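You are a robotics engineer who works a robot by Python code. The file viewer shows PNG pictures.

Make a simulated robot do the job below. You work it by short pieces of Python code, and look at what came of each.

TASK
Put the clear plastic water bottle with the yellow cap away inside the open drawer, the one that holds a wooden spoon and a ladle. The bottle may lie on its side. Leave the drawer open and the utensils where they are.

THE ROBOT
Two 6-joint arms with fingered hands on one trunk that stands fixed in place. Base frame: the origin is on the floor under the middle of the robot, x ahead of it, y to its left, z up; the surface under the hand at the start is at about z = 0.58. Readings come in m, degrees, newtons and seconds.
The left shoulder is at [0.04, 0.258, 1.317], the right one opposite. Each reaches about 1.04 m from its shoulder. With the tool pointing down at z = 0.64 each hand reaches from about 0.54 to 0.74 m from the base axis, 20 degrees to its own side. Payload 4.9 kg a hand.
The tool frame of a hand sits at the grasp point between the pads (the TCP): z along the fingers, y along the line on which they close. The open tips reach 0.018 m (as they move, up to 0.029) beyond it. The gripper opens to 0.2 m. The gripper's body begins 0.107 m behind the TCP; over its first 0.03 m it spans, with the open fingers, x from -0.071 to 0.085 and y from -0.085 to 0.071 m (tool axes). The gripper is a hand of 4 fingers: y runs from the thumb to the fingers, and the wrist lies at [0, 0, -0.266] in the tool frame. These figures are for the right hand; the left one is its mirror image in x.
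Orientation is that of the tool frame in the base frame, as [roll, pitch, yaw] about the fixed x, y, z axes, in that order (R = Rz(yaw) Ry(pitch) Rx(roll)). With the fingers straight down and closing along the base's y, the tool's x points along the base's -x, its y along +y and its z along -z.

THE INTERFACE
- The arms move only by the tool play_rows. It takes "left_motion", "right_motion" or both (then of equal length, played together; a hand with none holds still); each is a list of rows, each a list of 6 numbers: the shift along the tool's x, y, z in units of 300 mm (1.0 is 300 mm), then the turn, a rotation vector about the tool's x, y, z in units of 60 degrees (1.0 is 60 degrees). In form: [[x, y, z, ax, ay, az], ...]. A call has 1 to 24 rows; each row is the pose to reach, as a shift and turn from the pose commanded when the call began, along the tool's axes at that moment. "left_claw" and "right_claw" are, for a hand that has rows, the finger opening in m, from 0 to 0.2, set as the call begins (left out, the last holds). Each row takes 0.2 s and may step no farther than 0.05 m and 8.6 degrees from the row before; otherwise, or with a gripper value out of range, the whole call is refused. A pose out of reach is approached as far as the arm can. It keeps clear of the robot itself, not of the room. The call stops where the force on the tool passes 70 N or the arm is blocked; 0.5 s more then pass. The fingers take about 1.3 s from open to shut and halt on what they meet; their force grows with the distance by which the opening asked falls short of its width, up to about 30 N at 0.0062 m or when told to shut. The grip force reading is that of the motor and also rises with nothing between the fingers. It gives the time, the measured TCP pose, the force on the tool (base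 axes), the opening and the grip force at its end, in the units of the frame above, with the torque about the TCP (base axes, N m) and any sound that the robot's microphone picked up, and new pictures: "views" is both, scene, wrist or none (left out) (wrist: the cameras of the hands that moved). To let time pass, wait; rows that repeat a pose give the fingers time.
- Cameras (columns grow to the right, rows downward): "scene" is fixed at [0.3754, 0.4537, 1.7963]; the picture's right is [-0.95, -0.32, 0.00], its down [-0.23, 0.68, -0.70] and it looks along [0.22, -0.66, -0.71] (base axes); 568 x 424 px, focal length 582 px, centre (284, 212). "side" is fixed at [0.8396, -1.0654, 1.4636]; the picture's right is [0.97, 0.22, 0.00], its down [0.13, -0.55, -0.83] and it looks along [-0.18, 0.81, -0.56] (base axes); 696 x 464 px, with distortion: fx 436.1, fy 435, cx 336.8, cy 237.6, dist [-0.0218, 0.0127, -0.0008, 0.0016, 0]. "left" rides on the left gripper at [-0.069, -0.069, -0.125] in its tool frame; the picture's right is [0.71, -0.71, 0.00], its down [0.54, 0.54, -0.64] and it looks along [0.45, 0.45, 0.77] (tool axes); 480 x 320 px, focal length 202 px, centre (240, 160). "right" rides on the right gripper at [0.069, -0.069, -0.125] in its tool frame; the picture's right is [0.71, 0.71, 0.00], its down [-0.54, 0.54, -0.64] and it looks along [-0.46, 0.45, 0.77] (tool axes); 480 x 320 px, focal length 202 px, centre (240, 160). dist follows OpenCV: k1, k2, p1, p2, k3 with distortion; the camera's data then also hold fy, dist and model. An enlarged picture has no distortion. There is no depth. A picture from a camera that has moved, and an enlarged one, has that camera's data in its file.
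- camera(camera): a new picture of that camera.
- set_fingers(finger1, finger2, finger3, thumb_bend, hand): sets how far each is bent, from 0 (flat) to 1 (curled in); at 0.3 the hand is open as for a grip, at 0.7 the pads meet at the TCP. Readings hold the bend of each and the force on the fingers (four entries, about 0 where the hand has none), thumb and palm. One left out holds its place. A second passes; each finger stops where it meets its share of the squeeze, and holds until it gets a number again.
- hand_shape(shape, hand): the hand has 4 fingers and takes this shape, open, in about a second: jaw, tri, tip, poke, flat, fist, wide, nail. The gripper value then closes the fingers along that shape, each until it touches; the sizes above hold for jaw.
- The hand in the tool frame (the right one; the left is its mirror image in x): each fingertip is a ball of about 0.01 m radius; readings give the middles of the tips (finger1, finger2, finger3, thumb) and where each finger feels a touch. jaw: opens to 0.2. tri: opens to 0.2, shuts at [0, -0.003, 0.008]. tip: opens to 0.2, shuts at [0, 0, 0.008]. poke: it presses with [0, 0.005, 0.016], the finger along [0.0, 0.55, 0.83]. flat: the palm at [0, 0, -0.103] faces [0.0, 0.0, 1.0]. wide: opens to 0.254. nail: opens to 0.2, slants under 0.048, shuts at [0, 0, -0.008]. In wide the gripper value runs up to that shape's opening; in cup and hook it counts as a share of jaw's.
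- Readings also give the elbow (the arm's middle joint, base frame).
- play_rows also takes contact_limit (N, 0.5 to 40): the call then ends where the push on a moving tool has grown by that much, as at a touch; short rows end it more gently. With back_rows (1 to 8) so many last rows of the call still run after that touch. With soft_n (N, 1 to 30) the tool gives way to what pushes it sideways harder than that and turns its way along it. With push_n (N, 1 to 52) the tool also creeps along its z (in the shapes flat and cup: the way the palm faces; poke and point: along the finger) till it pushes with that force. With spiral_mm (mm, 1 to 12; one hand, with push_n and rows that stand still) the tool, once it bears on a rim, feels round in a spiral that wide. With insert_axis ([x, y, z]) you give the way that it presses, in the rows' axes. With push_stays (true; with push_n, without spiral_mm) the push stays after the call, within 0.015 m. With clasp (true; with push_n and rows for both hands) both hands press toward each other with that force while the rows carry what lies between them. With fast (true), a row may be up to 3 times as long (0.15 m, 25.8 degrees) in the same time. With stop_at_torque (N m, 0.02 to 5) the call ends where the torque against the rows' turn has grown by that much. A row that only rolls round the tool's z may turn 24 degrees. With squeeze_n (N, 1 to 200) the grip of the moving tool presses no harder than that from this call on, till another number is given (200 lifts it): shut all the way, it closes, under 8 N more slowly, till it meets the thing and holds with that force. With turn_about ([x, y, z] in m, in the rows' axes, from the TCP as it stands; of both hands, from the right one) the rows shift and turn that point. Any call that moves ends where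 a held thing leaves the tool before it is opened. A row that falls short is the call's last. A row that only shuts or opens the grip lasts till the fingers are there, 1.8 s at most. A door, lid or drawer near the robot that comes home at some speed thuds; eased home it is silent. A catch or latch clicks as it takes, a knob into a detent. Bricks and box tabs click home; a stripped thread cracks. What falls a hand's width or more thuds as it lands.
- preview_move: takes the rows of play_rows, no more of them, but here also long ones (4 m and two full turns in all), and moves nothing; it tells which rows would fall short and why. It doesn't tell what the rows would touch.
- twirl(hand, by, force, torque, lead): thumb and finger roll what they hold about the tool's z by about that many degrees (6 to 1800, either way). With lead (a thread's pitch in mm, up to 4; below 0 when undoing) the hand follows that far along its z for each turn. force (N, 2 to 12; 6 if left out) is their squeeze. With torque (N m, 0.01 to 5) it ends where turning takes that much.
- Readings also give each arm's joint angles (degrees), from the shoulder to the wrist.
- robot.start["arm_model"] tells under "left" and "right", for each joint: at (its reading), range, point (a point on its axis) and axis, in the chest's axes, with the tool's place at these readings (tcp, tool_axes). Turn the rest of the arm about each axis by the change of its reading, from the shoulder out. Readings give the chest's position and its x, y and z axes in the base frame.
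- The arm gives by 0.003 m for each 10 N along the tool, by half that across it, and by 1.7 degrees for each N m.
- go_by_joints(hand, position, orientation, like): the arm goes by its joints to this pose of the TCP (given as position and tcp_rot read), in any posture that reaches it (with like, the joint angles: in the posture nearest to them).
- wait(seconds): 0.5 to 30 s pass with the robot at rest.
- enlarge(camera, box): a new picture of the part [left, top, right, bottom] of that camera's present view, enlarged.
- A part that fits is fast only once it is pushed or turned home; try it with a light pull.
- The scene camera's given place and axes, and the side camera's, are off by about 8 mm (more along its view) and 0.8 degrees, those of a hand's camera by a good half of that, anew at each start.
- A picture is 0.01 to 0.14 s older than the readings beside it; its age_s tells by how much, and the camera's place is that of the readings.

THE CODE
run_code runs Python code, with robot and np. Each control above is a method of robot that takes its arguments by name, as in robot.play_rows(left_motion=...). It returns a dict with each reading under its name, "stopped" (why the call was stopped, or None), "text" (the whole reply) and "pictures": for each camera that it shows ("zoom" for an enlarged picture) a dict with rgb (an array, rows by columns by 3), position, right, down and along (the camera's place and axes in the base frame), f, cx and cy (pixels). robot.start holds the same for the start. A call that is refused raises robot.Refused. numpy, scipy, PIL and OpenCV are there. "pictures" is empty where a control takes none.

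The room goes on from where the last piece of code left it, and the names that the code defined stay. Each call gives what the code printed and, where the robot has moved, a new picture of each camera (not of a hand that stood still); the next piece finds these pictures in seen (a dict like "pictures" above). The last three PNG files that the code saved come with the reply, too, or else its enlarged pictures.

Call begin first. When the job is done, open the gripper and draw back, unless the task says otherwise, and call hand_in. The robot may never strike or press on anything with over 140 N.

Request:
begin()

```text
The code runs in /workdir/runs/start0.
time: 0.0
left_position: [0.443, 0.4065, 1.1405]
left_tcp_rot: [180.0, 0.1, -179.9]
left_contact_force: [0.4, -0.2, -0.1]
left_ft_torque: [0.0, 0.01, 0.01]
left_grip_width: 0.2
left_finger_force: 0.0
left_shape: jaw
left_bend: [0.3, 0.3, 0.3, 0.3]
left_finger forces: [0.0, 0.1, 0.0, 0.1, 0.0, 0.1]
left_fingertips: [[-0.1099, 0.0004, 0.0084], [0.0007, 0.1095, 0.008], [0.1097, 0.0003, 0.0081], [0.0001, -0.1098, 0.0081]]
left_joint angles: [-6.4, 132.0, 0.0, 120.7, -76.4, 75.8, -86.4]
left_elbow: [0.101, 0.5342, 1.5614]
right_position: [0.4918, -0.559, 1.1393]
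right_tcp_rot: [179.9, 0.0, 150.4]
right_contact_force: [-0.3, 0.6, -0.2]
right_ft_torque: [-0.01, -0.02, 0.03]
right_grip_width: 0.1998
right_finger_force: 0.2
right_shape: jaw
right_bend: [0.3, 0.3, 0.3, 0.3]
right_finger forces: [0.0, 0.0, 0.0, 0.0, 0.1, 0.0]
right_fingertips: [[0.1084, 0.0006, 0.0075], [-0.0003, 0.109, 0.0083], [-0.1088, 0.0002, 0.0085], [-0.0003, -0.1103, 0.0078]]
right_joint angles: [-9.6, 118.4, 0.0, 99.1, 143.6, -90.8, -25.1]
right_elbow: [0.1, -0.5851, 1.4835]
chest position: [-0.0008, 0.0011, 1.3166]
chest axes: [[1.0, 0.0, 0.0], [0.0, 1.0, 0.0], [0.0, 0.0, 1.0]]
at 0 s; pictures: scene, right, left, side
```

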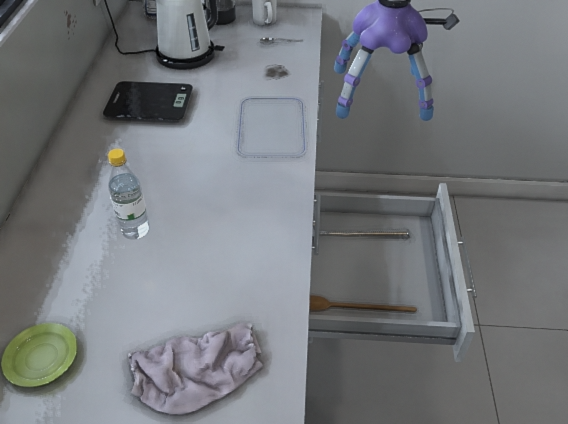

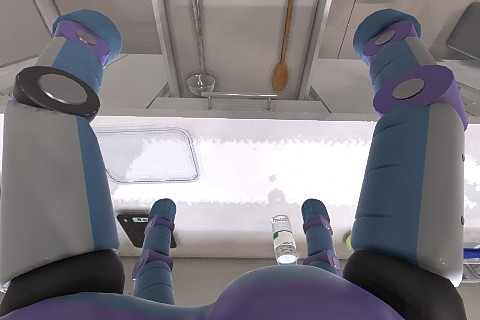

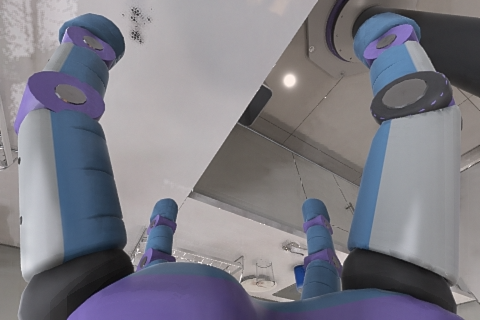

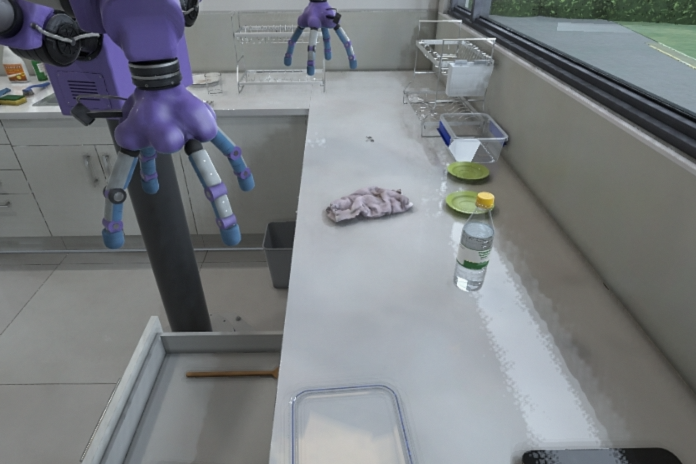

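```python
import numpy as np, cv2
from PIL import Image
S=robot.start
print(S.keys())
for k,v in S['pictures'].items():
    print(k,{a:(b if a!='rgb' else b.shape) for a,b in v.items()})
print(S['arm_model'])
a=robot.enlarge(camera='scene',box=[80,130,200,250])
b=robot.enlarge(camera='side',box=[420,180,540,300])
c=robot.enlarge(camera='scene',box=[290,160,500,380])
for n,r in (('a',a),('b',b),('c',c)):
    p=r['pictures']['zoom']
    print({k:(v if k!='rgb' else v.shape) for k,v in p.items()})
    Image.fromarray(p['rgb']).save(n+'.png')
```

```text
dict_keys(['stopped', 'text', 'time', 'left_position', 'left_tcp_rot', 'left_contact_force', 'left_ft_torque', 'left_grip_width', 'left_finger_force', 'left_shape', 'left_bend', 'left_finger forces', 'left_fingertips', 'left_joint angles', 'left_elbow', 'right_position', 'right_tcp_rot', 'right_contact_force', 'right_ft_torque', 'right_grip_width', 'right_finger_force', 'right_shape', 'right_bend', 'right_finger forces', 'right_fingertips', 'right_joint angles', 'right_elbow', 'chest position', 'chest axes', 'pictures', 'arm_model'])
scene {'position': array([0.3754, 0.4537, 1.7963]), 'right': array([-0.9479, -0.3187,  0.    ]), 'down': array([-0.2272,  0.6759, -0.7011]), 'along': array([ 0.2234, -0.6646, -0.713 ]), 'f': 582.5, 'cx': 284.0, 'cy': 212.0, 'age_s': 0.116, 'rgb': (424, 568, 3)}
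right {'position': array([ 0.3976, -0.5852,  1.2665]), 'right': array([-0.2633,  0.9647,  0.0011]), 'down': array([0.7379, 0.2007, 0.6443]), 'along': array([ 0.6214,  0.1706, -0.7648]), 'f': 202.2, 'cx': 240.0, 'cy': 160.0, 'age_s': 0.041, 'rgb': (320, 480, 3)}
left {'position': array([0.513 , 0.3348, 1.2655]), 'right': array([-0.7078, -0.7064, -0.0014]), 'down': array([-0.5414,  0.5412,  0.6434]), 'along': array([-0.4537,  0.4561, -0.7656]), 'f': 202.2, 'cx': 240.0, 'cy': 160.0, 'age_s': 0.041, 'rgb': (320, 480, 3)}
side {'position': array([ 0.8396, -1.0654,  1.4636]), 'right': array([0.9748, 0.2232, 0.    ]), 'down': array([ 0.1254, -0.5476, -0.8273]), 'along': array([-0.1847,  0.8064, -0.5618]), 'f': 436.1, 'cx': 336.8, 'cy': 237.6, 'fy': 435.0, 'dist': array([-0.0218,  0.0127, -0.0008,  0.0016,  0.    ]), 'model': 'radial', 'age_s': 0.119, 'rgb': (464, 696, 3)}
{'left': {'at': [-6.37, 131.99, 0.0, 120.66, -76.36, 75.76, -86.37], 'range': [[-66.0, 170.0], [-23.0, 147.0], [0.0, 0.0], [2.0, 144.0], [-164.0, 164.0], [-164.0, 164.0], [-172.0, 172.0]], 'point': [[0.04, 0.1816, 0.0], [0.04, 0.2581, 0.0], [0.0483, 0.3413, 0.0744], [0.1003, 0.5354, 0.2445], [0.223, 0.5081, 0.206], [0.444, 0.4056, 0.0884], [0.444, 0.4056, 0.0334]], 'axis': [[0.0, -1.0, 0.0], [0.9938, 0.0, -0.111], [0.0, 0.0, 0.0], [-0.0825, 0.669, -0.7387], [-0.817, 0.3791, 0.4346], [0.0548, 0.8642, 0.5001], [0.0, 0.0001, 1.0]], 'slides': [False, False, False, False, False, False, False], 'tcp': [0.444, 0.4056, -0.1773], 'tool_axes': [[-1.0, 0.0, 0.0], [0.0, 1.0, -0.0001], [0.0, -0.0001, -1.0]]}, 'right': {'at': [-9.64, 118.37, 0.0, 99.07, 143.59, -90.82, -25.15], 'range': [[-66.0, 170.0], [-23.0, 147.0], [0.0, 0.0], [2.0, 144.0], [-164.0, 164.0], [-164.0, 164.0], [-172.0, 172.0]], 'point': [[0.04, -0.1817, 0.0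], [0.04, -0.2581, 0.0], [0.0489, -0.3566, 0.0524], [0.102, -0.5865, 0.1693], [0.232, -0.5973, 0.1532], [0.492, -0.5597, 0.0884], [0.492, -0.5597, 0.0334]], 'axis': [[0.0, -1.0, 0.0], [-0.9859, 0.0, 0.1675], [0.0, 0.0, 0.0], [0.1474, 0.4752, 0.8674], [0.961, 0.1387, -0.2393], [0.4982, -0.7084, -0.5], [0.0002, -0.0001, -1.0]], 'slides': [False, False, False, False, False, False, False], 'tcp': [0.4921, -0.5598, -0.1773], 'tool_axes': [[-0.8683, 0.4961, -0.0002], [0.496, 0.8683, 0.0001], [0.0002, -0.0001, -1.0]]}}
{'position': array([0.3754, 0.4537, 1.7963]), 'right': array([-0.9479, -0.3187,  0.    ]), 'down': array([-0.2272,  0.6759, -0.7011]), 'along': array([ 0.2234, -0.6646, -0.713 ]), 'f': 2058.0, 'cx': 792.8, 'cy': 289.7, 'age_s': 0.116, 'rgb': (424, 568, 3)}
{'position': array([ 0.8396, -1.0654,  1.4636]), 'right': array([0.9748, 0.2232, 0.    ]), 'down': array([ 0.1254, -0.5476, -0.8273]), 'along': array([-0.1847,  0.8064, -0.5618]), 'f': 1662.0, 'cx': -198.8, 'cy': 220.2, 'age_s': 0.119, 'rgb': (460, 696, 3)}
{'position': array([0.3754, 0.4537, 1.7963]), 'right': array([-0.9479, -0.3187,  0.    ]), 'down': array([-0.2272,  0.6759, -0.7011]), 'along': array([ 0.2234, -0.6646, -0.713 ]), 'f': 1122.6, 'cx': 70.1, 'cy': 100.2, 'age_s': 0.116, 'rgb': (424, 568, 3)}
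at 0 s; pictures: a.png, b.png, c.png
```

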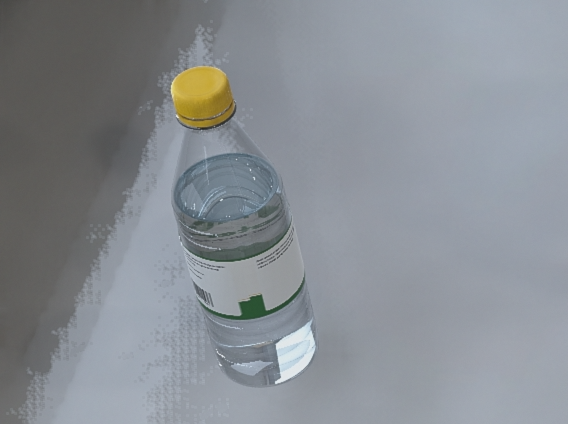

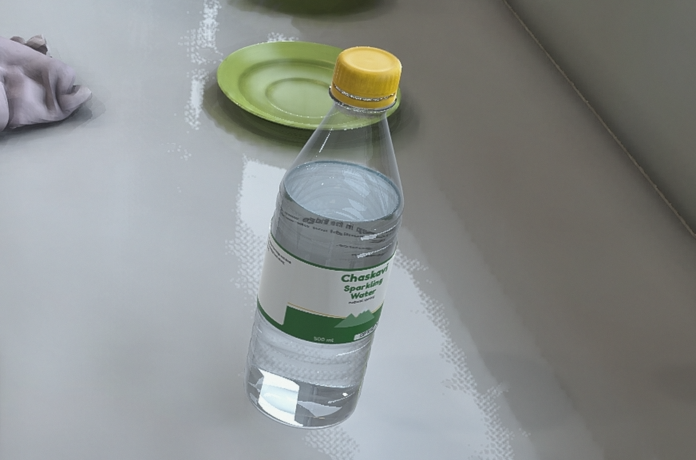

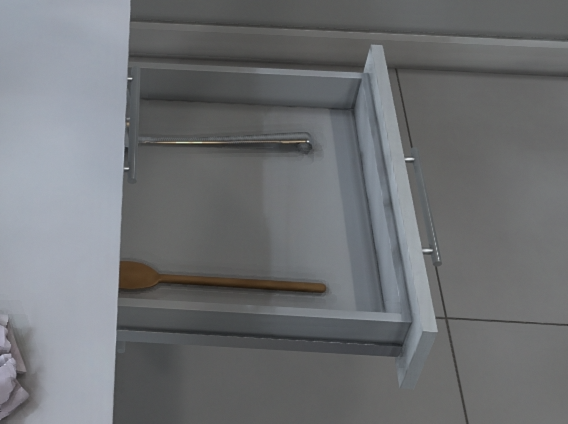

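```python
from scipy.spatial.transform import Rotation as Rot
def ray(p,u,v):
    if 'dist' in p and p.get('dist') is not None:
        K=np.array([[p['f'],0,p['cx']],[0,p.get('fy',p['f']),p['cy']],[0,0,1]])
        x,y=cv2.undistortPoints(np.array([[[u,v]]],float),K,np.array(p['dist']))[0,0]
    else:
        x=(u-p['cx'])/p['f'];y=(v-p['cy'])/p['f']
    d=np.array(p['along'])+x*np.array(p['right'])+y*np.array(p['down'])
    return np.array(p['position']),d/np.linalg.norm(d)
def tri(*obs):
    A=np.zeros((3,3));b=np.zeros(3);rs=[ray(*o) for o in obs]
    for o,d in rs:
        M=np.eye(3)-np.outer(d,d);A+=M;b+=M@o
    X=np.linalg.solve(A,b)
    return X.round(4),[round(float(np.linalg.norm(np.cross(X-o,d))),4) for o,d in rs]
def onz(p,u,v,z):
    o,d=ray(p,u,v);return (o+d*(z-o[2])/d[2]).round(4)
def proj(p,X):
    X=np.array(X)-p['position'];z=X@p['along']
    x=X@p['right']/z;y=X@p['down']/z
    if 'dist' in p:
        k1,k2,p1,p2,k3=p['dist'];r2=x*x+y*y;f=1+k1*r2+k2*r2*r2
        x,y=x*f+2*p1*x*y+p2*(r2+2*x*x),y*f+p1*(r2+2*y*y)+2*p2*x*y
    return np.array([p['cx']+p['f']*x,p['cy']+p.get('fy',p['f'])*y])
P0=S['pictures']
A=a['pictures']['zoom'];B=b['pictures']['zoom'];C=c['pictures']['zoom']
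print('cap top',tri((A,199,82),(B,370,60)))
print('base',tri((A,268,352),(B,304,393)))
d=robot.enlarge(camera='side',box=[60,290,320,464]);D=d['pictures']['zoom']
Image.fromarray(D['rgb']).save('d.png')
im=Image.fromarray(P0['right']['rgb']).resize((1440,960),Image.LANCZOS);im.save('r.png')
im=Image.fromarray(P0['scene']['rgb']).resize((1136,848),Image.LANCZOS);im.save('s.png')
```

```text
cap top (array([ 0.9609, -0.2767,  1.0616]), [0.0073, 0.0073])
base (array([ 0.9639, -0.2771,  0.842 ]), [0.0062, 0.0062])
at 0 s; pictures: d.png, r.png, s.png
```

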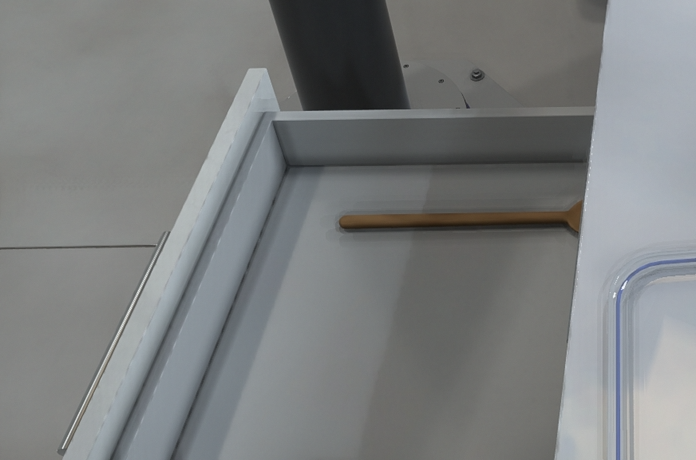

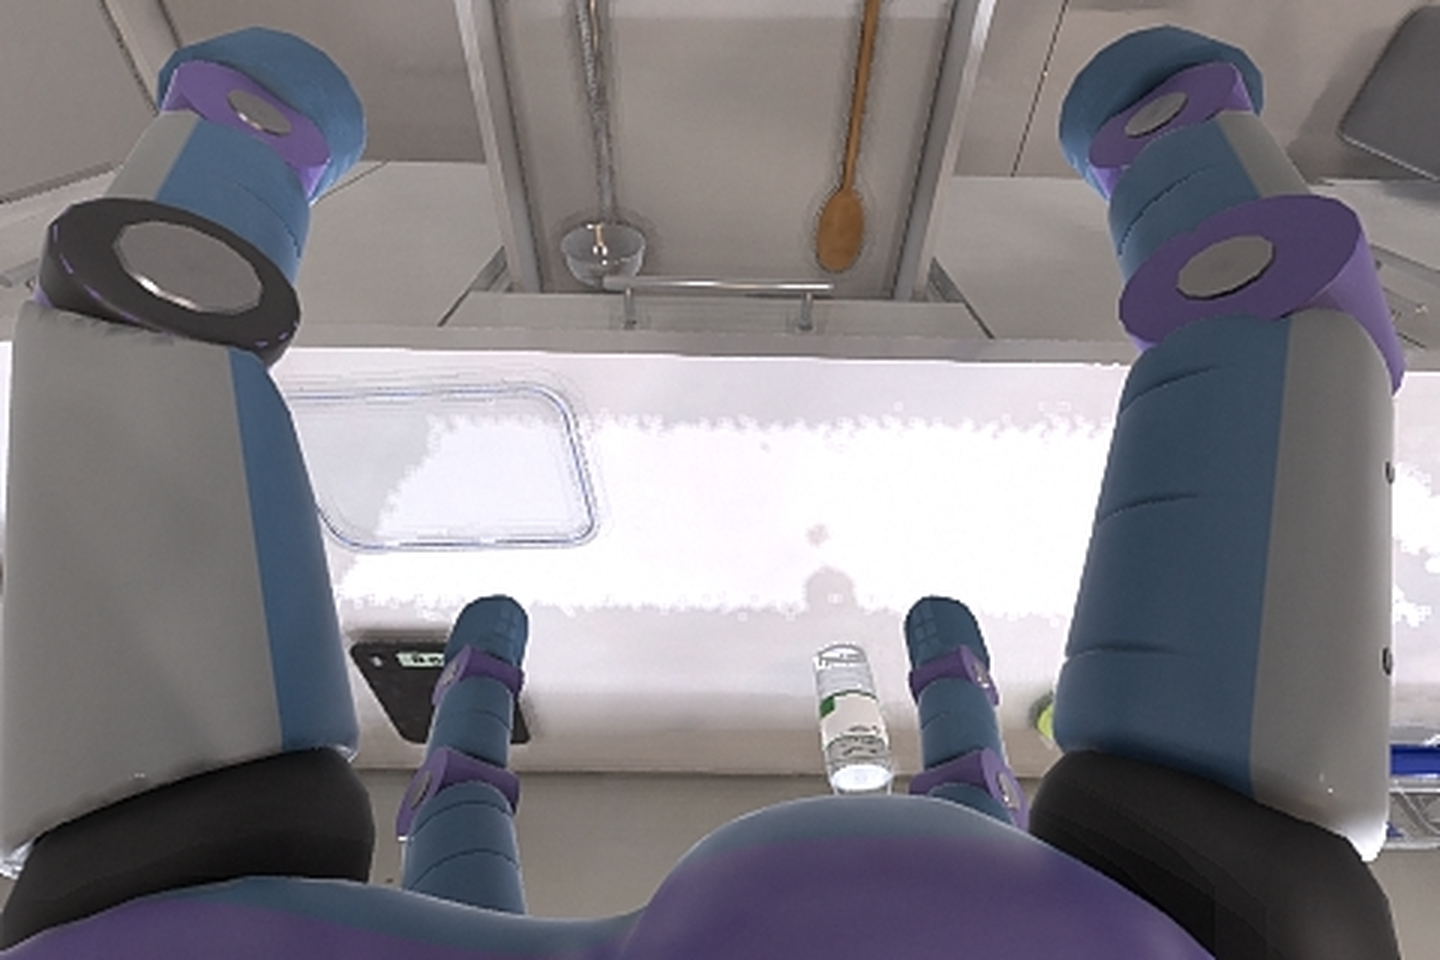

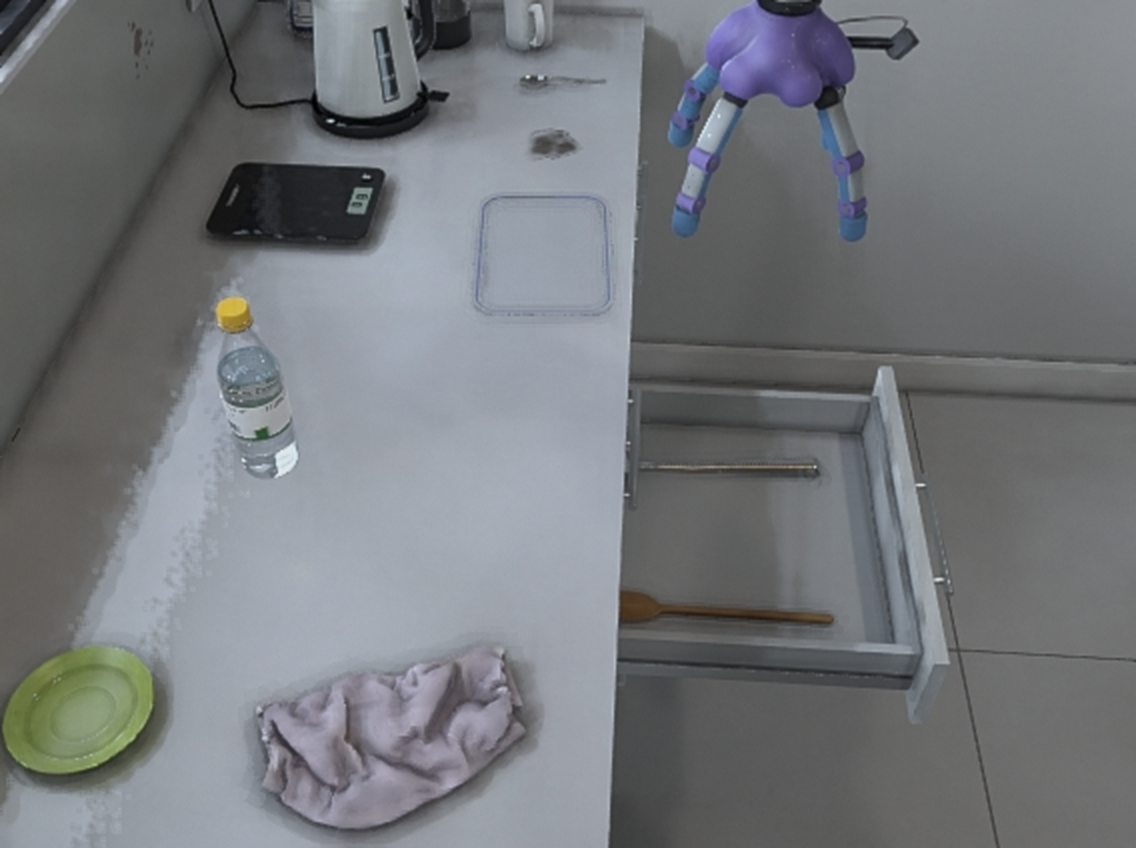

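```python
R0=P0['right'];SC=P0['scene'];SD=P0['side']
print('spoon end',tri((C,326,288),(D,341,222)))
print('panel top +y outer',tri((C,437,333),(D,249,69)))
print('panel top +y inner',tri((C,423,333),(D,266,69)))
print('side top +y inner corner',tri((C,408,314),(D,273,120)))
print('spoon neck',tri((C,160,279),(D,566,218),(R0,851/3,185/3)))
print('bottle base',tri((A,268,352),(B,304,393),(R0,840/3,660/3)))
print('lid corner',tri((SC,609/2,310/2),(SD,293,392),(R0,565/3,392/3)))
for z in (0.845,):
    print('counter edge scene',[onz(SC,u/2,v/2,z) for u,v in ((643,15),(630,340),(609,846))])
    print('counter edge side',[onz(SD,u,v,z) for u,v in ((308,115),(285,320),(271,462))])
    print('counter edge right',[onz(R0,u/3,v/3,z) for u,v in ((300,348),(700,357),(1120,365))])
for z in (0.57,0.58,0.6):
    print(z)
    print(' floor corners',onz(C,353,108,z),onz(D,287,166,z),onz(C,140,99,z))
    print(' ladle',onz(C,310,147,z),onz(C,140,141,z),onz(R0,603/3,250/3,z),onz(R0,590/3,5/3,z))
    print(' spoon',onz(C,326,288,z),onz(D,341,222,z),onz(R0,840/3,230/3,z),onz(R0,872/3,5/3,z))
for z in (0.66,0.68,0.7):
    print(z,'wall top',onz(C,362,73,z),onz(C,140,63,z),onz(C,408,314,z),onz(D,273,120,z),onz(C,375,45,z),onz(C,430,333,z))
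print('handle', tri((C,128,168),(R0,808/3,290/3)),tri((C,132,79),(R0,628/3,287/3)))
```

```text
spoon end (array([ 0.3252, -0.4666,  0.5763]), [0.0056, 0.0056])
panel top +y outer (array([ 0.1946, -0.3788,  0.6639]), [0.0051, 0.0051])
panel top +y inner (array([ 0.2102, -0.3742,  0.6629]), [0.005, 0.005])
side top +y inner corner (array([ 0.2303, -0.4127,  0.6364]), [0.0011, 0.0011])
spoon neck (array([ 0.5317, -0.4089,  0.5753]), [0.0084, 0.0077, 0.0046])
bottle base (array([ 0.9654, -0.2787,  0.8458]), [0.0049, 0.0089, 0.0063])
lid corner (array([ 0.6784, -0.6384,  0.8498]), [0.0091, 0.011, 0.0026])
counter edge scene [array([ 0.8688, -1.4258,  0.845 ]), array([ 0.6473, -0.595 ,  0.845 ]), array([0.4814, 0.0297, 0.845 ])]
counter edge side [array([0.3032, 0.7171, 0.845 ]), array([ 0.6012, -0.4837,  0.845 ]), array([ 0.6724, -0.761 ,  0.845 ])]
counter edge right [array([ 0.6969, -0.837 ,  0.845 ]), array([ 0.6237, -0.539 ,  0.845 ]), array([ 0.544 , -0.2196,  0.845 ])]
0.57
 floor corners [ 0.3463 -0.8108  0.57  ] [ 0.2279 -0.4129  0.57  ] [ 0.6588 -0.726   0.57  ]
 ladle [ 0.3942 -0.7103  0.57  ] [ 0.6346 -0.6421  0.57  ] [ 0.6684 -0.6484  0.57  ] [ 0.4525 -0.6912  0.57  ]
 spoon [ 0.3301 -0.4682  0.57  ] [ 0.3155 -0.4632  0.57  ] [ 0.5769 -0.3967  0.57  ] [ 0.3853 -0.4452  0.57  ]
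0.58
 floor corners [ 0.3465 -0.8005  0.58  ] [ 0.2347 -0.4202  0.58  ] [ 0.6565 -0.7163  0.58  ]
 ladle [ 0.394  -0.7008  0.58  ] [ 0.6325 -0.6331  0.58  ] [ 0.6645 -0.6475  0.58  ] [ 0.4517 -0.6897  0.58  ]
 spoon [ 0.3304 -0.4607  0.58  ] [ 0.3214 -0.4699  0.58  ] [ 0.5743 -0.3994  0.58  ] [ 0.3855 -0.4472  0.58  ]
0.6
 floor corners [ 0.347  -0.7798  0.6   ] [ 0.2484 -0.4348  0.6   ] [ 0.6519 -0.6971  0.6   ]
 ladle [ 0.3937 -0.6818  0.6   ] [ 0.6283 -0.6153  0.6   ] [ 0.6567 -0.6457  0.6   ] [ 0.4501 -0.6867  0.6   ]
 spoon [ 0.3312 -0.4456  0.6   ] [ 0.3331 -0.4834  0.6   ] [ 0.5692 -0.4049  0.6   ] [ 0.3858 -0.4512  0.6   ]
0.66 wall top [ 0.3467 -0.7933  0.66  ] [ 0.6586 -0.7107  0.66  ] [ 0.2342 -0.3944  0.66  ] [ 0.2464 -0.4313  0.66  ] [ 0.3371 -0.8599  0.66  ] [ 0.2065 -0.3758  0.66  ]
0.68 wall top [ 0.3472 -0.7714  0.68  ] [ 0.6536 -0.6902  0.68  ] [ 0.2367 -0.3794  0.68  ] [ 0.2611 -0.4471  0.68  ] [ 0.3378 -0.8368  0.68  ] [ 0.2095 -0.3612  0.68  ]
0.7 wall top [ 0.3477 -0.7494  0.7   ] [ 0.6486 -0.6697  0.7   ] [ 0.2392 -0.3645  0.7   ] [ 0.2759 -0.4629  0.7   ] [ 0.3384 -0.8137  0.7   ] [ 0.2124 -0.3466  0.7   ]
handle (array([ 0.5977, -0.448 ,  0.7303]), [0.0045, 0.0045]) (array([ 0.64  , -0.6081,  0.7249]), [0.004, 0.004])
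at 0 s; pictures: none, as the robot has not moved
```

```python
from scipy.optimize import least_squares
AM=S['arm_model']['right'];CH=np.array(S['chest position'])
def fk(q):
    R=np.eye(3);t=np.zeros(3);pts=[]
    for i in range(7):
        p=np.array(AM['point'][i]);ax=np.array(AM['axis'][i])
        pts.append(R@p+t+CH)
        if np.linalg.norm(ax)<0.5: continue
        Ri=Rot.from_rotvec(ax/np.linalg.norm(ax)*np.radians(q[i]-AM['at'][i])).as_matrix()
        t=R@(p-Ri@p)+t;R=R@Ri
    return R@np.array(AM['tcp'])+t+CH, R@np.array(AM['tool_axes']).T, np.array(pts)
idx=[0,1,3,4,5,6];lo=np.array([AM['range'][i][0] for i in idx]);hi=np.array([AM['range'][i][1] for i in idx])
def full(x): q=np.zeros(7);q[idx]=x;return q
def ik(p,R,q0):
    def f(x):
        pp,RR,_=fk(full(x));return np.r_[pp-p,0.3*Rot.from_matrix(RR@R.T).as_rotvec()]
    r=least_squares(f,np.clip(np.array(q0,float)[idx],lo+.01,hi-.01),bounds=(lo,hi))
    return full(r.x),np.linalg.norm(r.fun)
def ikall(p,R,n=30):
    rng=np.random.default_rng(0);sol=[]
    for k in range(n):
        q,e=ik(p,R,full(rng.uniform(lo,hi)))
        if e<1e-3 and not any(np.abs(q-s).max()<1 for s in sol): sol.append(q)
    return sol
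print(fk(S['right_joint angles'])[:2])
th=np.radians(14.8);U=np.array([np.cos(th),np.sin(th),0]);V=np.array([-np.sin(th),np.cos(th),0]);Z=np.array([0,0,1.])
def uvz(p): p=np.array(p);return np.array([p@U,p@V,p[2]]).round(4)
def W(u,v,z): return u*U+v*V+z*Z
def grasp_R(yaw,alpha,roll=0):
    # tool z = heading yaw, pitched down alpha; camera diagonal (1,-1,0) points 'up' at roll 0
    y,al=np.radians(yaw),np.radians(alpha)
    h=np.array([np.cos(y),np.sin(y),0]);z=h*np.cos(al)-Z*np.sin(al);up=h*np.sin(al)+Z*np.cos(al)
    s=np.cross(z,up)  # = image of (1,1,0)/sqrt2
    x=(up+s)/2**.5;yy=(s-up)/2**.5
    R=np.c_[x,yy,z];return R@Rot.from_euler('z',roll,degrees=True).as_matrix()
print(np.linalg.det(grasp_R(0,10)))
Bt=np.array([0.963,-0.278,0.93])
for yaw in (0,14.8):
  for al in (5,10,15):
    print('grasp',yaw,al,[(q.round(0).tolist(),fk(q)[2][3].round(2).tolist()) for q in ikall(Bt,grasp_R(yaw,al),12)])
for yaw,al,u in ((14.8,100,0.26),(14.8,90,0.26),(194.8,100,0.32)):
    print('place',yaw,al,[(q.round(0).tolist(),fk(q)[2][3].round(2).tolist()) for q in ikall(W(u,-0.655,0.605),grasp_R(yaw,al),16)])
```

```text
(array([ 0.49141078, -0.55845725,  1.13967629]), array([[-8.68028064e-01,  4.96474897e-01,  8.72246417e-04],
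       [ 4.96574998e-01,  8.68028487e-01, -1.97318378e-04],
       [-8.31848053e-04,  3.49400608e-04, -9.99999625e-01]]))
0.9999999999999996
grasp 0 5 [([42.0, 2.0, 0.0, 36.0, -13.0, 7.0, 146.0], [0.31, -0.27, 1.06])]
grasp 0 10 [([42.0, 2.0, 0.0, 41.0, -154.0, 3.0, -71.0], [0.31, -0.27, 1.06]), ([42.0, 2.0, 0.0, 41.0, 28.0, -4.0, 110.0], [0.31, -0.27, 1.06])]
grasp 0 15 [([42.0, 2.0, 0.0, 44.0, 11.0, -13.0, 131.0], [0.31, -0.27, 1.06])]
grasp 14.8 5 [([48.0, 7.0, 0.0, 27.0, 126.0, -27.0, 23.0], [0.34, -0.3, 1.09]), ([48.0, 7.0, 0.0, 27.0, -67.0, 27.0, -170.0], [0.34, -0.3, 1.09])]
grasp 14.8 10 [([46.0, 7.0, 0.0, 33.0, 101.0, -24.0, 47.0], [0.33, -0.3, 1.08]), ([46.0, 7.0, 0.0, 33.0, -91.0, 24.0, -145.0], [0.33, -0.3, 1.08])]
grasp 14.8 15 [([45.0, 7.0, 0.0, 37.0, 78.0, -25.0, 71.0], [0.33, -0.3, 1.08]), ([45.0, 7.0, 0.0, 37.0, -115.0, 25.0, -122.0], [0.33, -0.3, 1.08])]
place 14.8 100 [([6.0, 31.0, 0.0, 65.0, 59.0, -100.0, 138.0], [0.1, -0.45, 1.0])]
place 14.8 90 [([-3.0, 36.0, 0.0, 72.0, 63.0, -86.0, 134.0], [0.06, -0.48, 1.01])]
place 194.8 100 [([-0.0, 34.0, 0.0, 69.0, -160.0, 76.0, 85.0], [0.07, -0.47, 1.01]), ([-0.0, 34.0, 0.0, 69.0, 62.0, -76.0, -52.0], [0.07, -0.47, 1.01])]
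at 0 s; pictures: none, as the robot has not moved
```

```python
Rg=grasp_R(14.8,10)
q0=np.array(S['right_joint angles'])
for pre,al in ((W(0.55,-0.53,1.14),10),(W(0.55,-0.55,1.12),30),(W(0.5,-0.6,1.14),45)):
    Rp=grasp_R(14.8,al)
    q1,e=ik(pre,Rp,[30,15,0,90,40,-50,110]);print(pre.round(3),q1.round(0),e)
    for s in np.linspace(0,1,9):
        p,R,pts=fk(q0+(q1-q0)*s);print('  ',uvz(p),R[:,2].round(2),'elbow',pts[3].round(2),'wrist',uvz(pts[5]).round(2))
```

```text
[ 0.667 -0.372  1.14 ] [ -5.  63.   0. 120.  39. -25. 172.] 0.009492551008390006
   [ 0.3325 -0.6655  1.1397] [ 0. -0. -1.] elbow [ 0.1  -0.59  1.49] wrist [ 0.33 -0.67  1.41]
   [ 0.3551 -0.6767  1.1026] [ 0.13 -0.02 -0.99] elbow [ 0.09 -0.6   1.45] wrist [ 0.32 -0.66  1.37]
   [ 0.3841 -0.6793  1.0733] [ 0.27 -0.02 -0.96] elbow [ 0.09 -0.62  1.4 ] wrist [ 0.32 -0.66  1.33]
   [ 0.4177 -0.6731  1.0539] [ 0.42  0.   -0.91] elbow [ 0.08 -0.63  1.36] wrist [ 0.31 -0.64  1.29]
   [ 0.4537 -0.658   1.0462] [ 0.57  0.03 -0.82] elbow [ 0.07 -0.63  1.32] wrist [ 0.3  -0.63  1.26]
   [ 0.489  -0.6348  1.0513] [ 0.71  0.08 -0.7 ] elbow [ 0.07 -0.63  1.27] wrist [ 0.3  -0.61  1.24]
   [ 0.5203 -0.6045  1.0692] [ 0.82  0.14 -0.55] elbow [ 0.06 -0.62  1.23] wrist [ 0.3  -0.58  1.22]
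   [ 0.5444 -0.5689  1.0989] [ 0.91  0.2  -0.37] elbow [ 0.06 -0.61  1.18] wrist [ 0.3  -0.56  1.2 ]
   [ 0.5586 -0.5295  1.1381] [ 0.95  0.26 -0.18] elbow [ 0.06 -0.59  1.14] wrist [ 0.3  -0.53  1.19]
[ 0.672 -0.391  1.12 ] [  6.  61.   0. 117.  70. -57. 163.] 1.2044530125052875e-11
   [ 0.3325 -0.6655  1.1397] [ 0. -0. -1.] elbow [ 0.1  -0.59  1.49] wrist [ 0.33 -0.67  1.41]
   [ 0.3463 -0.6687  1.1124] [ 0.09  0.01 -1.  ] elbow [ 0.09 -0.6   1.45] wrist [ 0.32 -0.67  1.38]
   [ 0.3664 -0.6658  1.0893] [ 0.2   0.03 -0.98] elbow [ 0.08 -0.62  1.4 ] wrist [ 0.31 -0.66  1.35]
   [ 0.3921 -0.657   1.0722] [ 0.31  0.06 -0.95] elbow [ 0.07 -0.63  1.36] wrist [ 0.31 -0.65  1.32]
   [ 0.4221 -0.6428  1.0627] [ 0.42  0.09 -0.9 ] elbow [ 0.07 -0.63  1.31] wrist [ 0.31 -0.64  1.3 ]
   [ 0.4549 -0.624   1.062 ] [ 0.54  0.12 -0.83] elbow [ 0.07 -0.63  1.27] wrist [ 0.31 -0.62  1.28]
   [ 0.4885 -0.6016  1.0712] [ 0.65  0.16 -0.74] elbow [ 0.08 -0.62  1.22] wrist [ 0.31 -0.6   1.27]
   [ 0.521  -0.5765  1.0906] [ 0.75  0.19 -0.63] elbow [ 0.08 -0.6   1.18] wrist [ 0.32 -0.58  1.26]
   [ 0.55 -0.55  1.12] [ 0.84  0.22 -0.5 ] elbow [ 0.09 -0.58  1.14] wrist [ 0.32 -0.55  1.25]
[ 0.637 -0.452  1.14 ] [  9.  77.   0. 113.  94. -69. 163.] 1.420732507551014e-11
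   [ 0.3325 -0.6655  1.1397] [ 0. -0. -1.] elbow [ 0.1  -0.59  1.49] wrist [ 0.33 -0.67  1.41]
   [ 0.3438 -0.6672  1.127 ] [ 0.08  0.01 -1.  ] elbow [ 0.09 -0.6   1.46] wrist [ 0.32 -0.67  1.39]
   [ 0.359  -0.6659  1.1166] [ 0.16  0.03 -0.99] elbow [ 0.08 -0.61  1.43] wrist [ 0.32 -0.66  1.38]
   [ 0.3775 -0.6615  1.1093] [ 0.25  0.05 -0.97] elbow [ 0.08 -0.62  1.4 ] wrist [ 0.31 -0.66  1.37]
   [ 0.399  -0.6542  1.1057] [ 0.34  0.07 -0.94] elbow [ 0.07 -0.63  1.37] wrist [ 0.31 -0.65  1.36]
   [ 0.4228 -0.6442  1.1065] [ 0.43  0.1  -0.9 ] elbow [ 0.07 -0.63  1.34] wrist [ 0.31 -0.64  1.35]
   [ 0.4481 -0.6316  1.1122] [ 0.51  0.12 -0.85] elbow [ 0.07 -0.63  1.3 ] wrist [ 0.31 -0.63  1.34]
   [ 0.4742 -0.6168  1.1233] [ 0.6   0.15 -0.78] elbow [ 0.08 -0.63  1.27] wrist [ 0.31 -0.62  1.33]
   [ 0.5  -0.6   1.14] [ 0.68  0.18 -0.71] elbow [ 0.08 -0.62  1.24] wrist [ 0.31 -0.6   1.33]
at 0 s; pictures: none, as the robot has not moved
```

```python
def eul(R): return Rot.from_matrix(R).as_euler('xyz',degrees=True)
def Rof(r): return Rot.from_euler('xyz',r['right_tcp_rot'],degrees=True).as_matrix()
def show(r):
    print('stopped',r['stopped'],'t',r['time'],'pos',r['right_position'],'uvz',uvz(r['right_position']),'rot',r['right_tcp_rot'])
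    print(' F',r['right_contact_force'],'T',r['right_ft_torque'],'w',r['right_grip_width'],'gf',r['right_finger_force'],'ff',r['right_finger forces'])
    print(' q',r['right_joint angles'],'bend',r['right_bend'])
    for k in r:
        if 'sound' in k or 'touch' in k: print(' ',k,r[k])
pre=W(0.55,-0.55,1.12);Rp=grasp_R(14.8,30,-90)
q1,e=ik(pre,Rp,[6,61,0,117,70,-57,73]);print(q1.round(1),e)
last=robot.go_by_joints(hand='right',position=pre.tolist(),orientation=eul(Rp).tolist(),like=q1.tolist())
show(last);print(last['text'])
```

```text
[  6.1  61.1   0.  117.2  70.2 -57.5  73.1] 8.913372179531433e-16
stopped None t 3.7 pos [0.6719, -0.3906, 1.1193] uvz [ 0.5498 -0.5493  1.1193] rot [129.3, -37.9, 78.0]
 F [0.2, -0.1, -0.3] T [-0.04, 0.0, 0.02] w 0.1998 gf 0.1 ff [0.0, 0.1, 0.1, 0.0, 0.1, 0.1]
 q [-23.8, 119.0, 0.0, 117.5, 3.8, -15.0, 161.1] bend [0.3, 0.3, 0.3, 0.3]
time: 3.7
left_position: [0.4429, 0.4065, 1.1405]
left_tcp_rot: [180.0, 0.1, -179.9]
left_contact_force: [-0.1, 0.2, 0.2]
left_ft_torque: [0.01, -0.01, -0.01]
left_grip_width: 0.2001
left_finger_force: 0.0
left_shape: jaw
left_bend: [0.3, 0.3, 0.3, 0.3]
left_finger forces: [0.0, 0.1, 0.1, 0.1, 0.1, 0.1]
left_fingertips: [[-0.1099, 0.0004, 0.0084], [0.0007, 0.1095, 0.008], [0.1097, 0.0003, 0.0081], [0.0001, -0.1098, 0.0081]]
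left_joint angles: [-6.4, 132.0, 0.0, 120.7, -76.4, 75.8, -86.4]
left_elbow: [0.101, 0.5342, 1.5614]
right_position: [0.6719, -0.3906, 1.1193]
right_tcp_rot: [129.3, -37.9, 78.0]
right_contact_force: [0.2, -0.1, -0.3]
right_ft_torque: [-0.04, 0.0, 0.02]
right_grip_width: 0.1998
right_finger_force: 0.1
right_shape: jaw
right_bend: [0.3, 0.3, 0.3, 0.3]
right_finger forces: [0.0, 0.1, 0.1, 0.0, 0.1, 0.1]
right_fingertips: [[0.1084, 0.0006, 0.0075], [-0.0003, 0.109, 0.0083], [-0.1088, 0.0002, 0.0085], [-0.0003, -0.1103, 0.0078]]
right_joint angles: [-23.8, 119.0, 0.0, 117.5, 3.8, -15.0, 161.1]
right_elbow: [0.1422, -0.5837, 1.4705]
chest position: [-0.0009, 0.001, 1.3166]
chest axes: [[1.0, 0.0, 0.0001], [0.0, 1.0, 0.0], [-0.0001, 0.0, 1.0]]
at 4 s; pictures: scene, right, side
```

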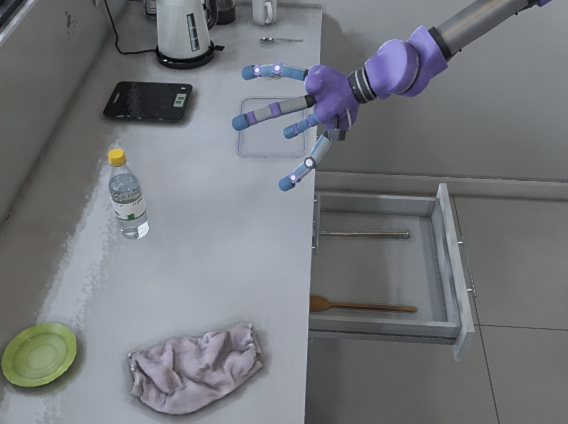

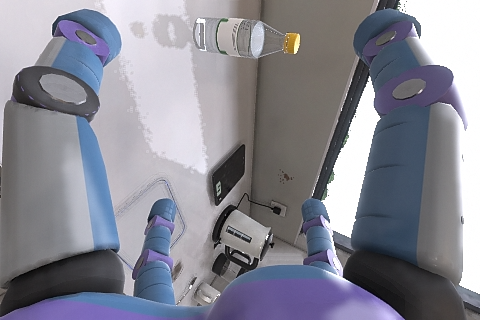

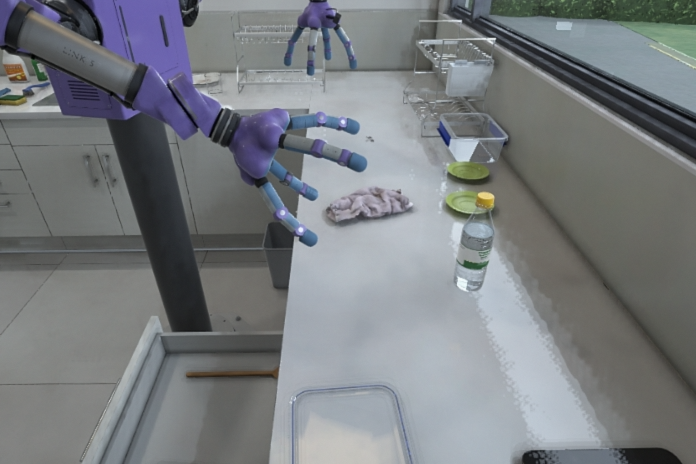

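```python
from scipy.spatial.transform import Slerp
cmd_p=pre.copy();cmd_R=Rp.copy()
def rows_to(p,R,p0=None,R0_=None,step=0.03,dstep=6,n=None):
    p0=cmd_p if p0 is None else p0;R0_=cmd_R if R0_ is None else R0_
    d=R0_.T@(np.array(p)-p0);rv=Rot.from_matrix(R0_.T@R).as_rotvec(degrees=True)
    if n is None: n=int(max(1,np.ceil(np.linalg.norm(d)/step),np.ceil(np.linalg.norm(rv)/dstep)))
    return [np.r_[d*s/0.3,rv*s/60].tolist() for s in np.arange(1,n+1)/n]
pv=robot.preview_move(right_motion=rows_to(Bt,grasp_R(14.8,10,-90)))
print(pv['text'])
for q in ikall(pre,Rp,30): print(q.round(0),fk(q)[2][3].round(2))
R1=seen['right']
print(tri((A,199,82),(B,370,60),(R1,298,43)))
```

```text
right hand would fall short: row 1, 2, 3, 4, 5, 6, 7, 8, 9, 10, 11, 12, 13 (row 1: joint 6 at its end (1 is at the shoulder); short by 0.023 m and 1.0 degrees; another posture of the arm reaches the last pose)
right fingertips at the last pose, as now bent (base frame): [[0.964, -0.198, 1.005], [1.003, -0.347, 1.005], [0.977, -0.354, 0.853], [0.938, -0.204, 0.852]]
[   6.   61.    0.  117. -141.   58. -138.] [ 0.09 -0.58  1.14]
[-24. 119.   0. 117.   3. -15. 161.] [ 0.14 -0.58  1.47]
[  6.  61.   0. 117.  70. -58.  73.] [ 0.09 -0.58  1.14]
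(array([ 0.9621, -0.2846,  1.063 ]), [0.0095, 0.0085, 0.0069])
at 4 s; pictures: scene, side
```

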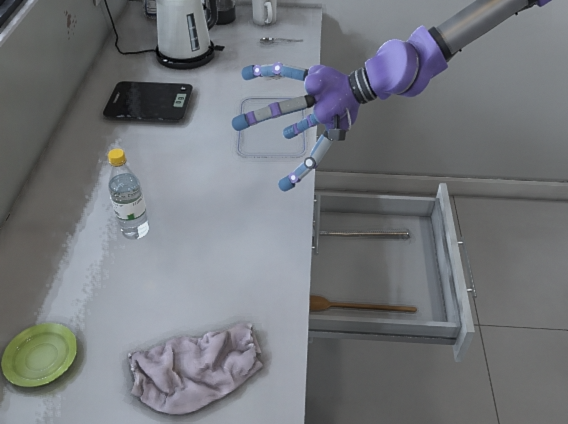

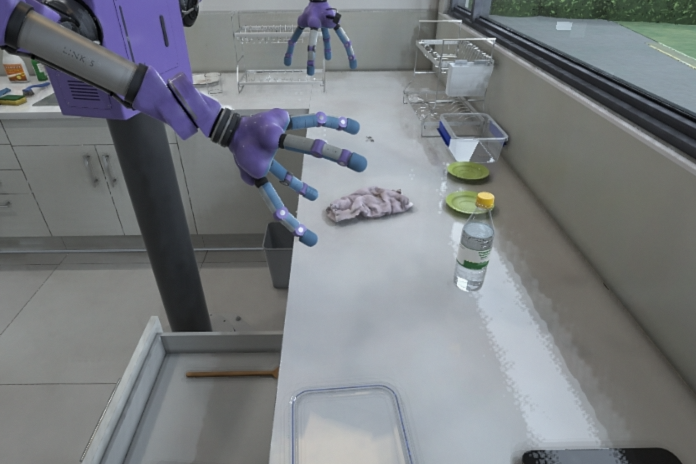

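```python
q0=np.array(last['right_joint angles'])
for pre2,al in ((W(0.60,-0.48,1.10),25),(W(0.64,-0.50,1.10),20)):
    Rp2=grasp_R(14.8,al,-90)
    for q1 in ikall(pre2,Rp2,24):
        print(pre2.round(3),q1.round(0))
        for s in np.linspace(0,1,7):
            p,R,pts=fk(q0+(q1-q0)*s);print('  ',uvz(p),R[:,2].round(2),'elbow',pts[3].round(2),'wrist',uvz(pts[5]).round(2))
```

```text
[ 0.703 -0.311  1.1  ] [  11.   32.    0.  117. -163.   69. -152.]
   [ 0.5491 -0.5485  1.1183] [ 0.84  0.22 -0.5 ] elbow [ 0.14 -0.58  1.47] wrist [ 0.32 -0.55  1.25]
   [ 0.5427 -0.5086  1.1451] [ 0.82  0.44 -0.38] elbow [ 0.1  -0.62  1.39] wrist [ 0.3  -0.57  1.25]
   [ 0.5297 -0.4766  1.1495] [ 0.76  0.57 -0.31] elbow [ 0.07 -0.63  1.31] wrist [ 0.3  -0.57  1.23]
   [ 0.5267 -0.4579  1.1346] [ 0.73  0.61 -0.31] elbow [ 0.06 -0.62  1.22] wrist [ 0.3  -0.56  1.22]
   [ 0.5417 -0.4545  1.1131] [ 0.75  0.56 -0.35] elbow [ 0.07 -0.58  1.13] wrist [ 0.31 -0.55  1.21]
   [ 0.5704 -0.4641  1.099 ] [ 0.82  0.42 -0.39] elbow [ 0.1  -0.53  1.06] wrist [ 0.33 -0.52  1.2 ]
   [ 0.6  -0.48  1.1 ] [ 0.88  0.23 -0.42] elbow [ 0.13 -0.45  1.01] wrist [ 0.36 -0.48  1.21]
[ 0.703 -0.311  1.1  ] [ 11.  32.   0. 117.  55. -69.  66.]
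   [ 0.5491 -0.5485  1.1183] [ 0.84  0.22 -0.5 ] elbow [ 0.14 -0.58  1.47] wrist [ 0.32 -0.55  1.25]
   [ 0.5474 -0.601   1.1468] [ 0.92  0.1  -0.37] elbow [ 0.1  -0.62  1.39] wrist [ 0.3  -0.57  1.25]
   [ 0.539  -0.6376  1.1501] [ 0.95 -0.01 -0.31] elbow [ 0.07 -0.63  1.31] wrist [ 0.3  -0.57  1.23]
   [ 0.5354 -0.6475  1.1333] [ 0.94 -0.08 -0.32] elbow [ 0.06 -0.62  1.22] wrist [ 0.3  -0.56  1.22]
   [ 0.5449 -0.6243  1.1088] [ 0.93 -0.06 -0.37] elbow [ 0.07 -0.58  1.13] wrist [ 0.31 -0.55  1.21]
   [ 0.5685 -0.5669  1.0928] [ 0.91  0.05 -0.42] elbow [ 0.1  -0.53  1.06] wrist [ 0.33 -0.52  1.2 ]
   [ 0.6  -0.48  1.1 ] [ 0.88  0.23 -0.42] elbow [ 0.13 -0.45  1.01] wrist [ 0.36 -0.48  1.21]
[ 0.746 -0.32   1.1  ] [  15.   28.    0.  109. -159.   61. -156.]
   [ 0.5491 -0.5485  1.1183] [ 0.84  0.22 -0.5 ] elbow [ 0.14 -0.58  1.47] wrist [ 0.32 -0.55  1.25]
   [ 0.549  -0.5286  1.1539] [ 0.84  0.4  -0.35] elbow [ 0.1  -0.62  1.39] wrist [ 0.3  -0.57  1.25]
   [ 0.5429 -0.5128  1.1639] [ 0.82  0.51 -0.26] elbow [ 0.07 -0.63  1.3 ] wrist [ 0.3  -0.59  1.23]
   [ 0.5466 -0.5034  1.1515] [ 0.81  0.54 -0.24] elbow [ 0.06 -0.61  1.21] wrist [ 0.3  -0.59  1.21]
   [ 0.5673 -0.5005  1.1286] [ 0.83  0.5  -0.26] elbow [ 0.08 -0.57  1.12] wrist [ 0.32 -0.57  1.2 ]
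   [ 0.6017 -0.5013  1.1083] [ 0.87  0.4  -0.3 ] elbow [ 0.11 -0.51  1.05] wrist [ 0.35 -0.54  1.19]
   [ 0.64 -0.5   1.1 ] [ 0.91  0.24 -0.34] elbow [ 0.15 -0.43  1.01] wrist [ 0.39 -0.5   1.19]
[ 0.746 -0.32   1.1  ] [ 15.  28.   0. 110.  53. -61.  57.]
   [ 0.5491 -0.5485  1.1183] [ 0.84  0.22 -0.5 ] elbow [ 0.14 -0.58  1.47] wrist [ 0.32 -0.55  1.25]
   [ 0.5501 -0.6106  1.1524] [ 0.93  0.11 -0.36] elbow [ 0.1  -0.62  1.39] wrist [ 0.3  -0.57  1.25]
   [ 0.5435 -0.656   1.1578] [ 0.96 -0.01 -0.28] elbow [ 0.07 -0.63  1.3 ] wrist [ 0.3  -0.59  1.23]
   [ 0.5434 -0.6728  1.1396] [ 0.96 -0.08 -0.28] elbow [ 0.06 -0.61  1.21] wrist [ 0.3  -0.59  1.21]
   [ 0.5599 -0.653   1.1116] [ 0.95 -0.06 -0.32] elbow [ 0.08 -0.57  1.12] wrist [ 0.32 -0.57  1.2 ]
   [ 0.5947 -0.5942  1.0924] [ 0.93  0.05 -0.36] elbow [ 0.11 -0.51  1.05] wrist [ 0.35 -0.54  1.19]
   [ 0.64 -0.5   1.1 ] [ 0.91  0.24 -0.34] elbow [ 0.15 -0.43  1.01] wrist [ 0.39 -0.5   1.19]
at 4 s; pictures: none, as the robot has not moved
```

```python
pre2=W(0.60,-0.48,1.10);Rp2=grasp_R(14.8,25,-90)
last=robot.go_by_joints(hand='right',position=pre2.tolist(),orientation=eul(Rp2).tolist(),like=[11.,32.,0.,117.,55.,-69.,66.])
show(last);cmd_p=pre2.copy();cmd_R=Rp2.copy()
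print(robot.preview_move(right_motion=rows_to(Bt,grasp_R(14.8,10,-90)))['text'])
```

```text
Traceback (most recent call last):
  File "code9", line 3, in <module>
    last=robot.go_by_joints(hand='right',position=pre2.tolist(),orientation=eul(Rp2).tolist(),like=[11.,32.,0.,117.,55.,-69.,66.])
Refused: it found no way there; nothing moved
at 4 s; pictures: scene, side
```

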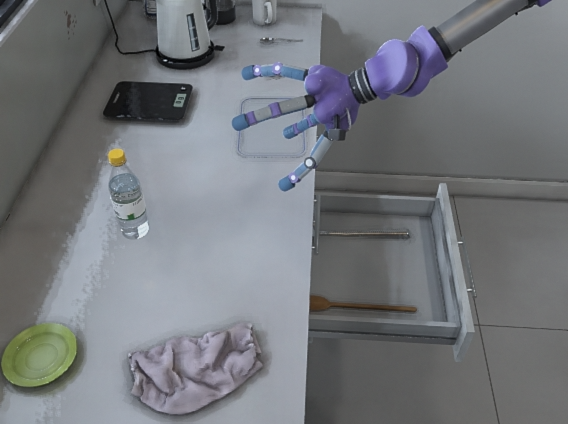

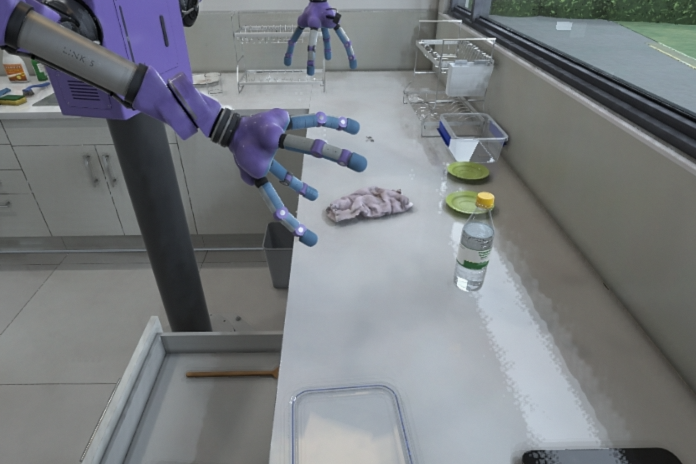

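```python
q0=np.array(last['right_joint angles'])
def pathstats(q0,q1):
    ps=np.array([fk(q0+(q1-q0)*s)[0] for s in np.linspace(0,1,21)])
    a,b=ps[0],ps[-1];d=b-a;t=np.clip((ps-a)@d/max(d@d,1e-9),0,1)
    return round(np.linalg.norm(ps-a-t[:,None]*d,axis=1).max(),3),round(min(a[2],b[2])-ps[:,2].min(),3),round((ps@U).max(),3)
for q1 in ([6,61,0,117,70,-58,73],[5,70,0,105,60,-40,80],[10,60,0,100,60,-45,80],[5,75,0,100,40,-30,100],[20,40,0,100,60,-50,60]):
    q1=np.array(q1,float);p,R,pts=fk(q1);print(q1,uvz(p),R[:,2].round(2),pathstats(q0,q1))
q1=np.array([6.1,61.1,0,117.2,70.2,-57.5,73.1])
try:
    last=robot.go_by_joints(hand='right',position=pre.tolist(),orientation=eul(Rp).tolist(),like=q1.tolist());show(last)
except robot.Refused as e: print('ref',e)
```

```text
[  6.  61.   0. 117.  70. -58.  73.] [ 0.5493 -0.553   1.1169] [ 0.84  0.21 -0.51] (np.float64(0.095), np.float64(0.0), np.float64(0.55))
[  5.  70.   0. 105.  60. -40.  80.] [ 0.5576 -0.7022  1.1513] [ 0.93  0.02 -0.37] (np.float64(0.036), np.float64(0.0), np.float64(0.558))
[ 10.  60.   0. 100.  60. -45.  80.] [ 0.5723 -0.7194  1.1226] [ 0.92 -0.   -0.39] (np.float64(0.069), np.float64(0.0), np.float64(0.572))
[  5.  75.   0. 100.  40. -30. 100.] [ 0.5509 -0.7858  1.2152] [ 0.97 -0.14 -0.2 ] (np.float64(0.032), np.float64(0.0), np.float64(0.56))
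[ 20.  40.   0. 100.  60. -50.  60.] [ 0.6485 -0.6147  1.1511] [ 0.95  0.17 -0.26] (np.float64(0.147), np.float64(0.0), np.float64(0.648))
stopped None t 7.5 pos [0.6723, -0.3901, 1.1194] uvz [ 0.5503 -0.5489  1.1194] rot [129.1, -37.6, 78.2]
 F [0.0, -0.6, -0.1] T [0.0, -0.01, 0.0] w 0.1998 gf 0.0 ff [0.0, 0.1, 0.1, 0.0, 0.1, 0.0]
 q [-23.9, 119.3, 0.0, 117.5, 3.0, -15.2, 162.1] bend [0.3, 0.3, 0.3, 0.3]
at 7 s; pictures: scene, side
```

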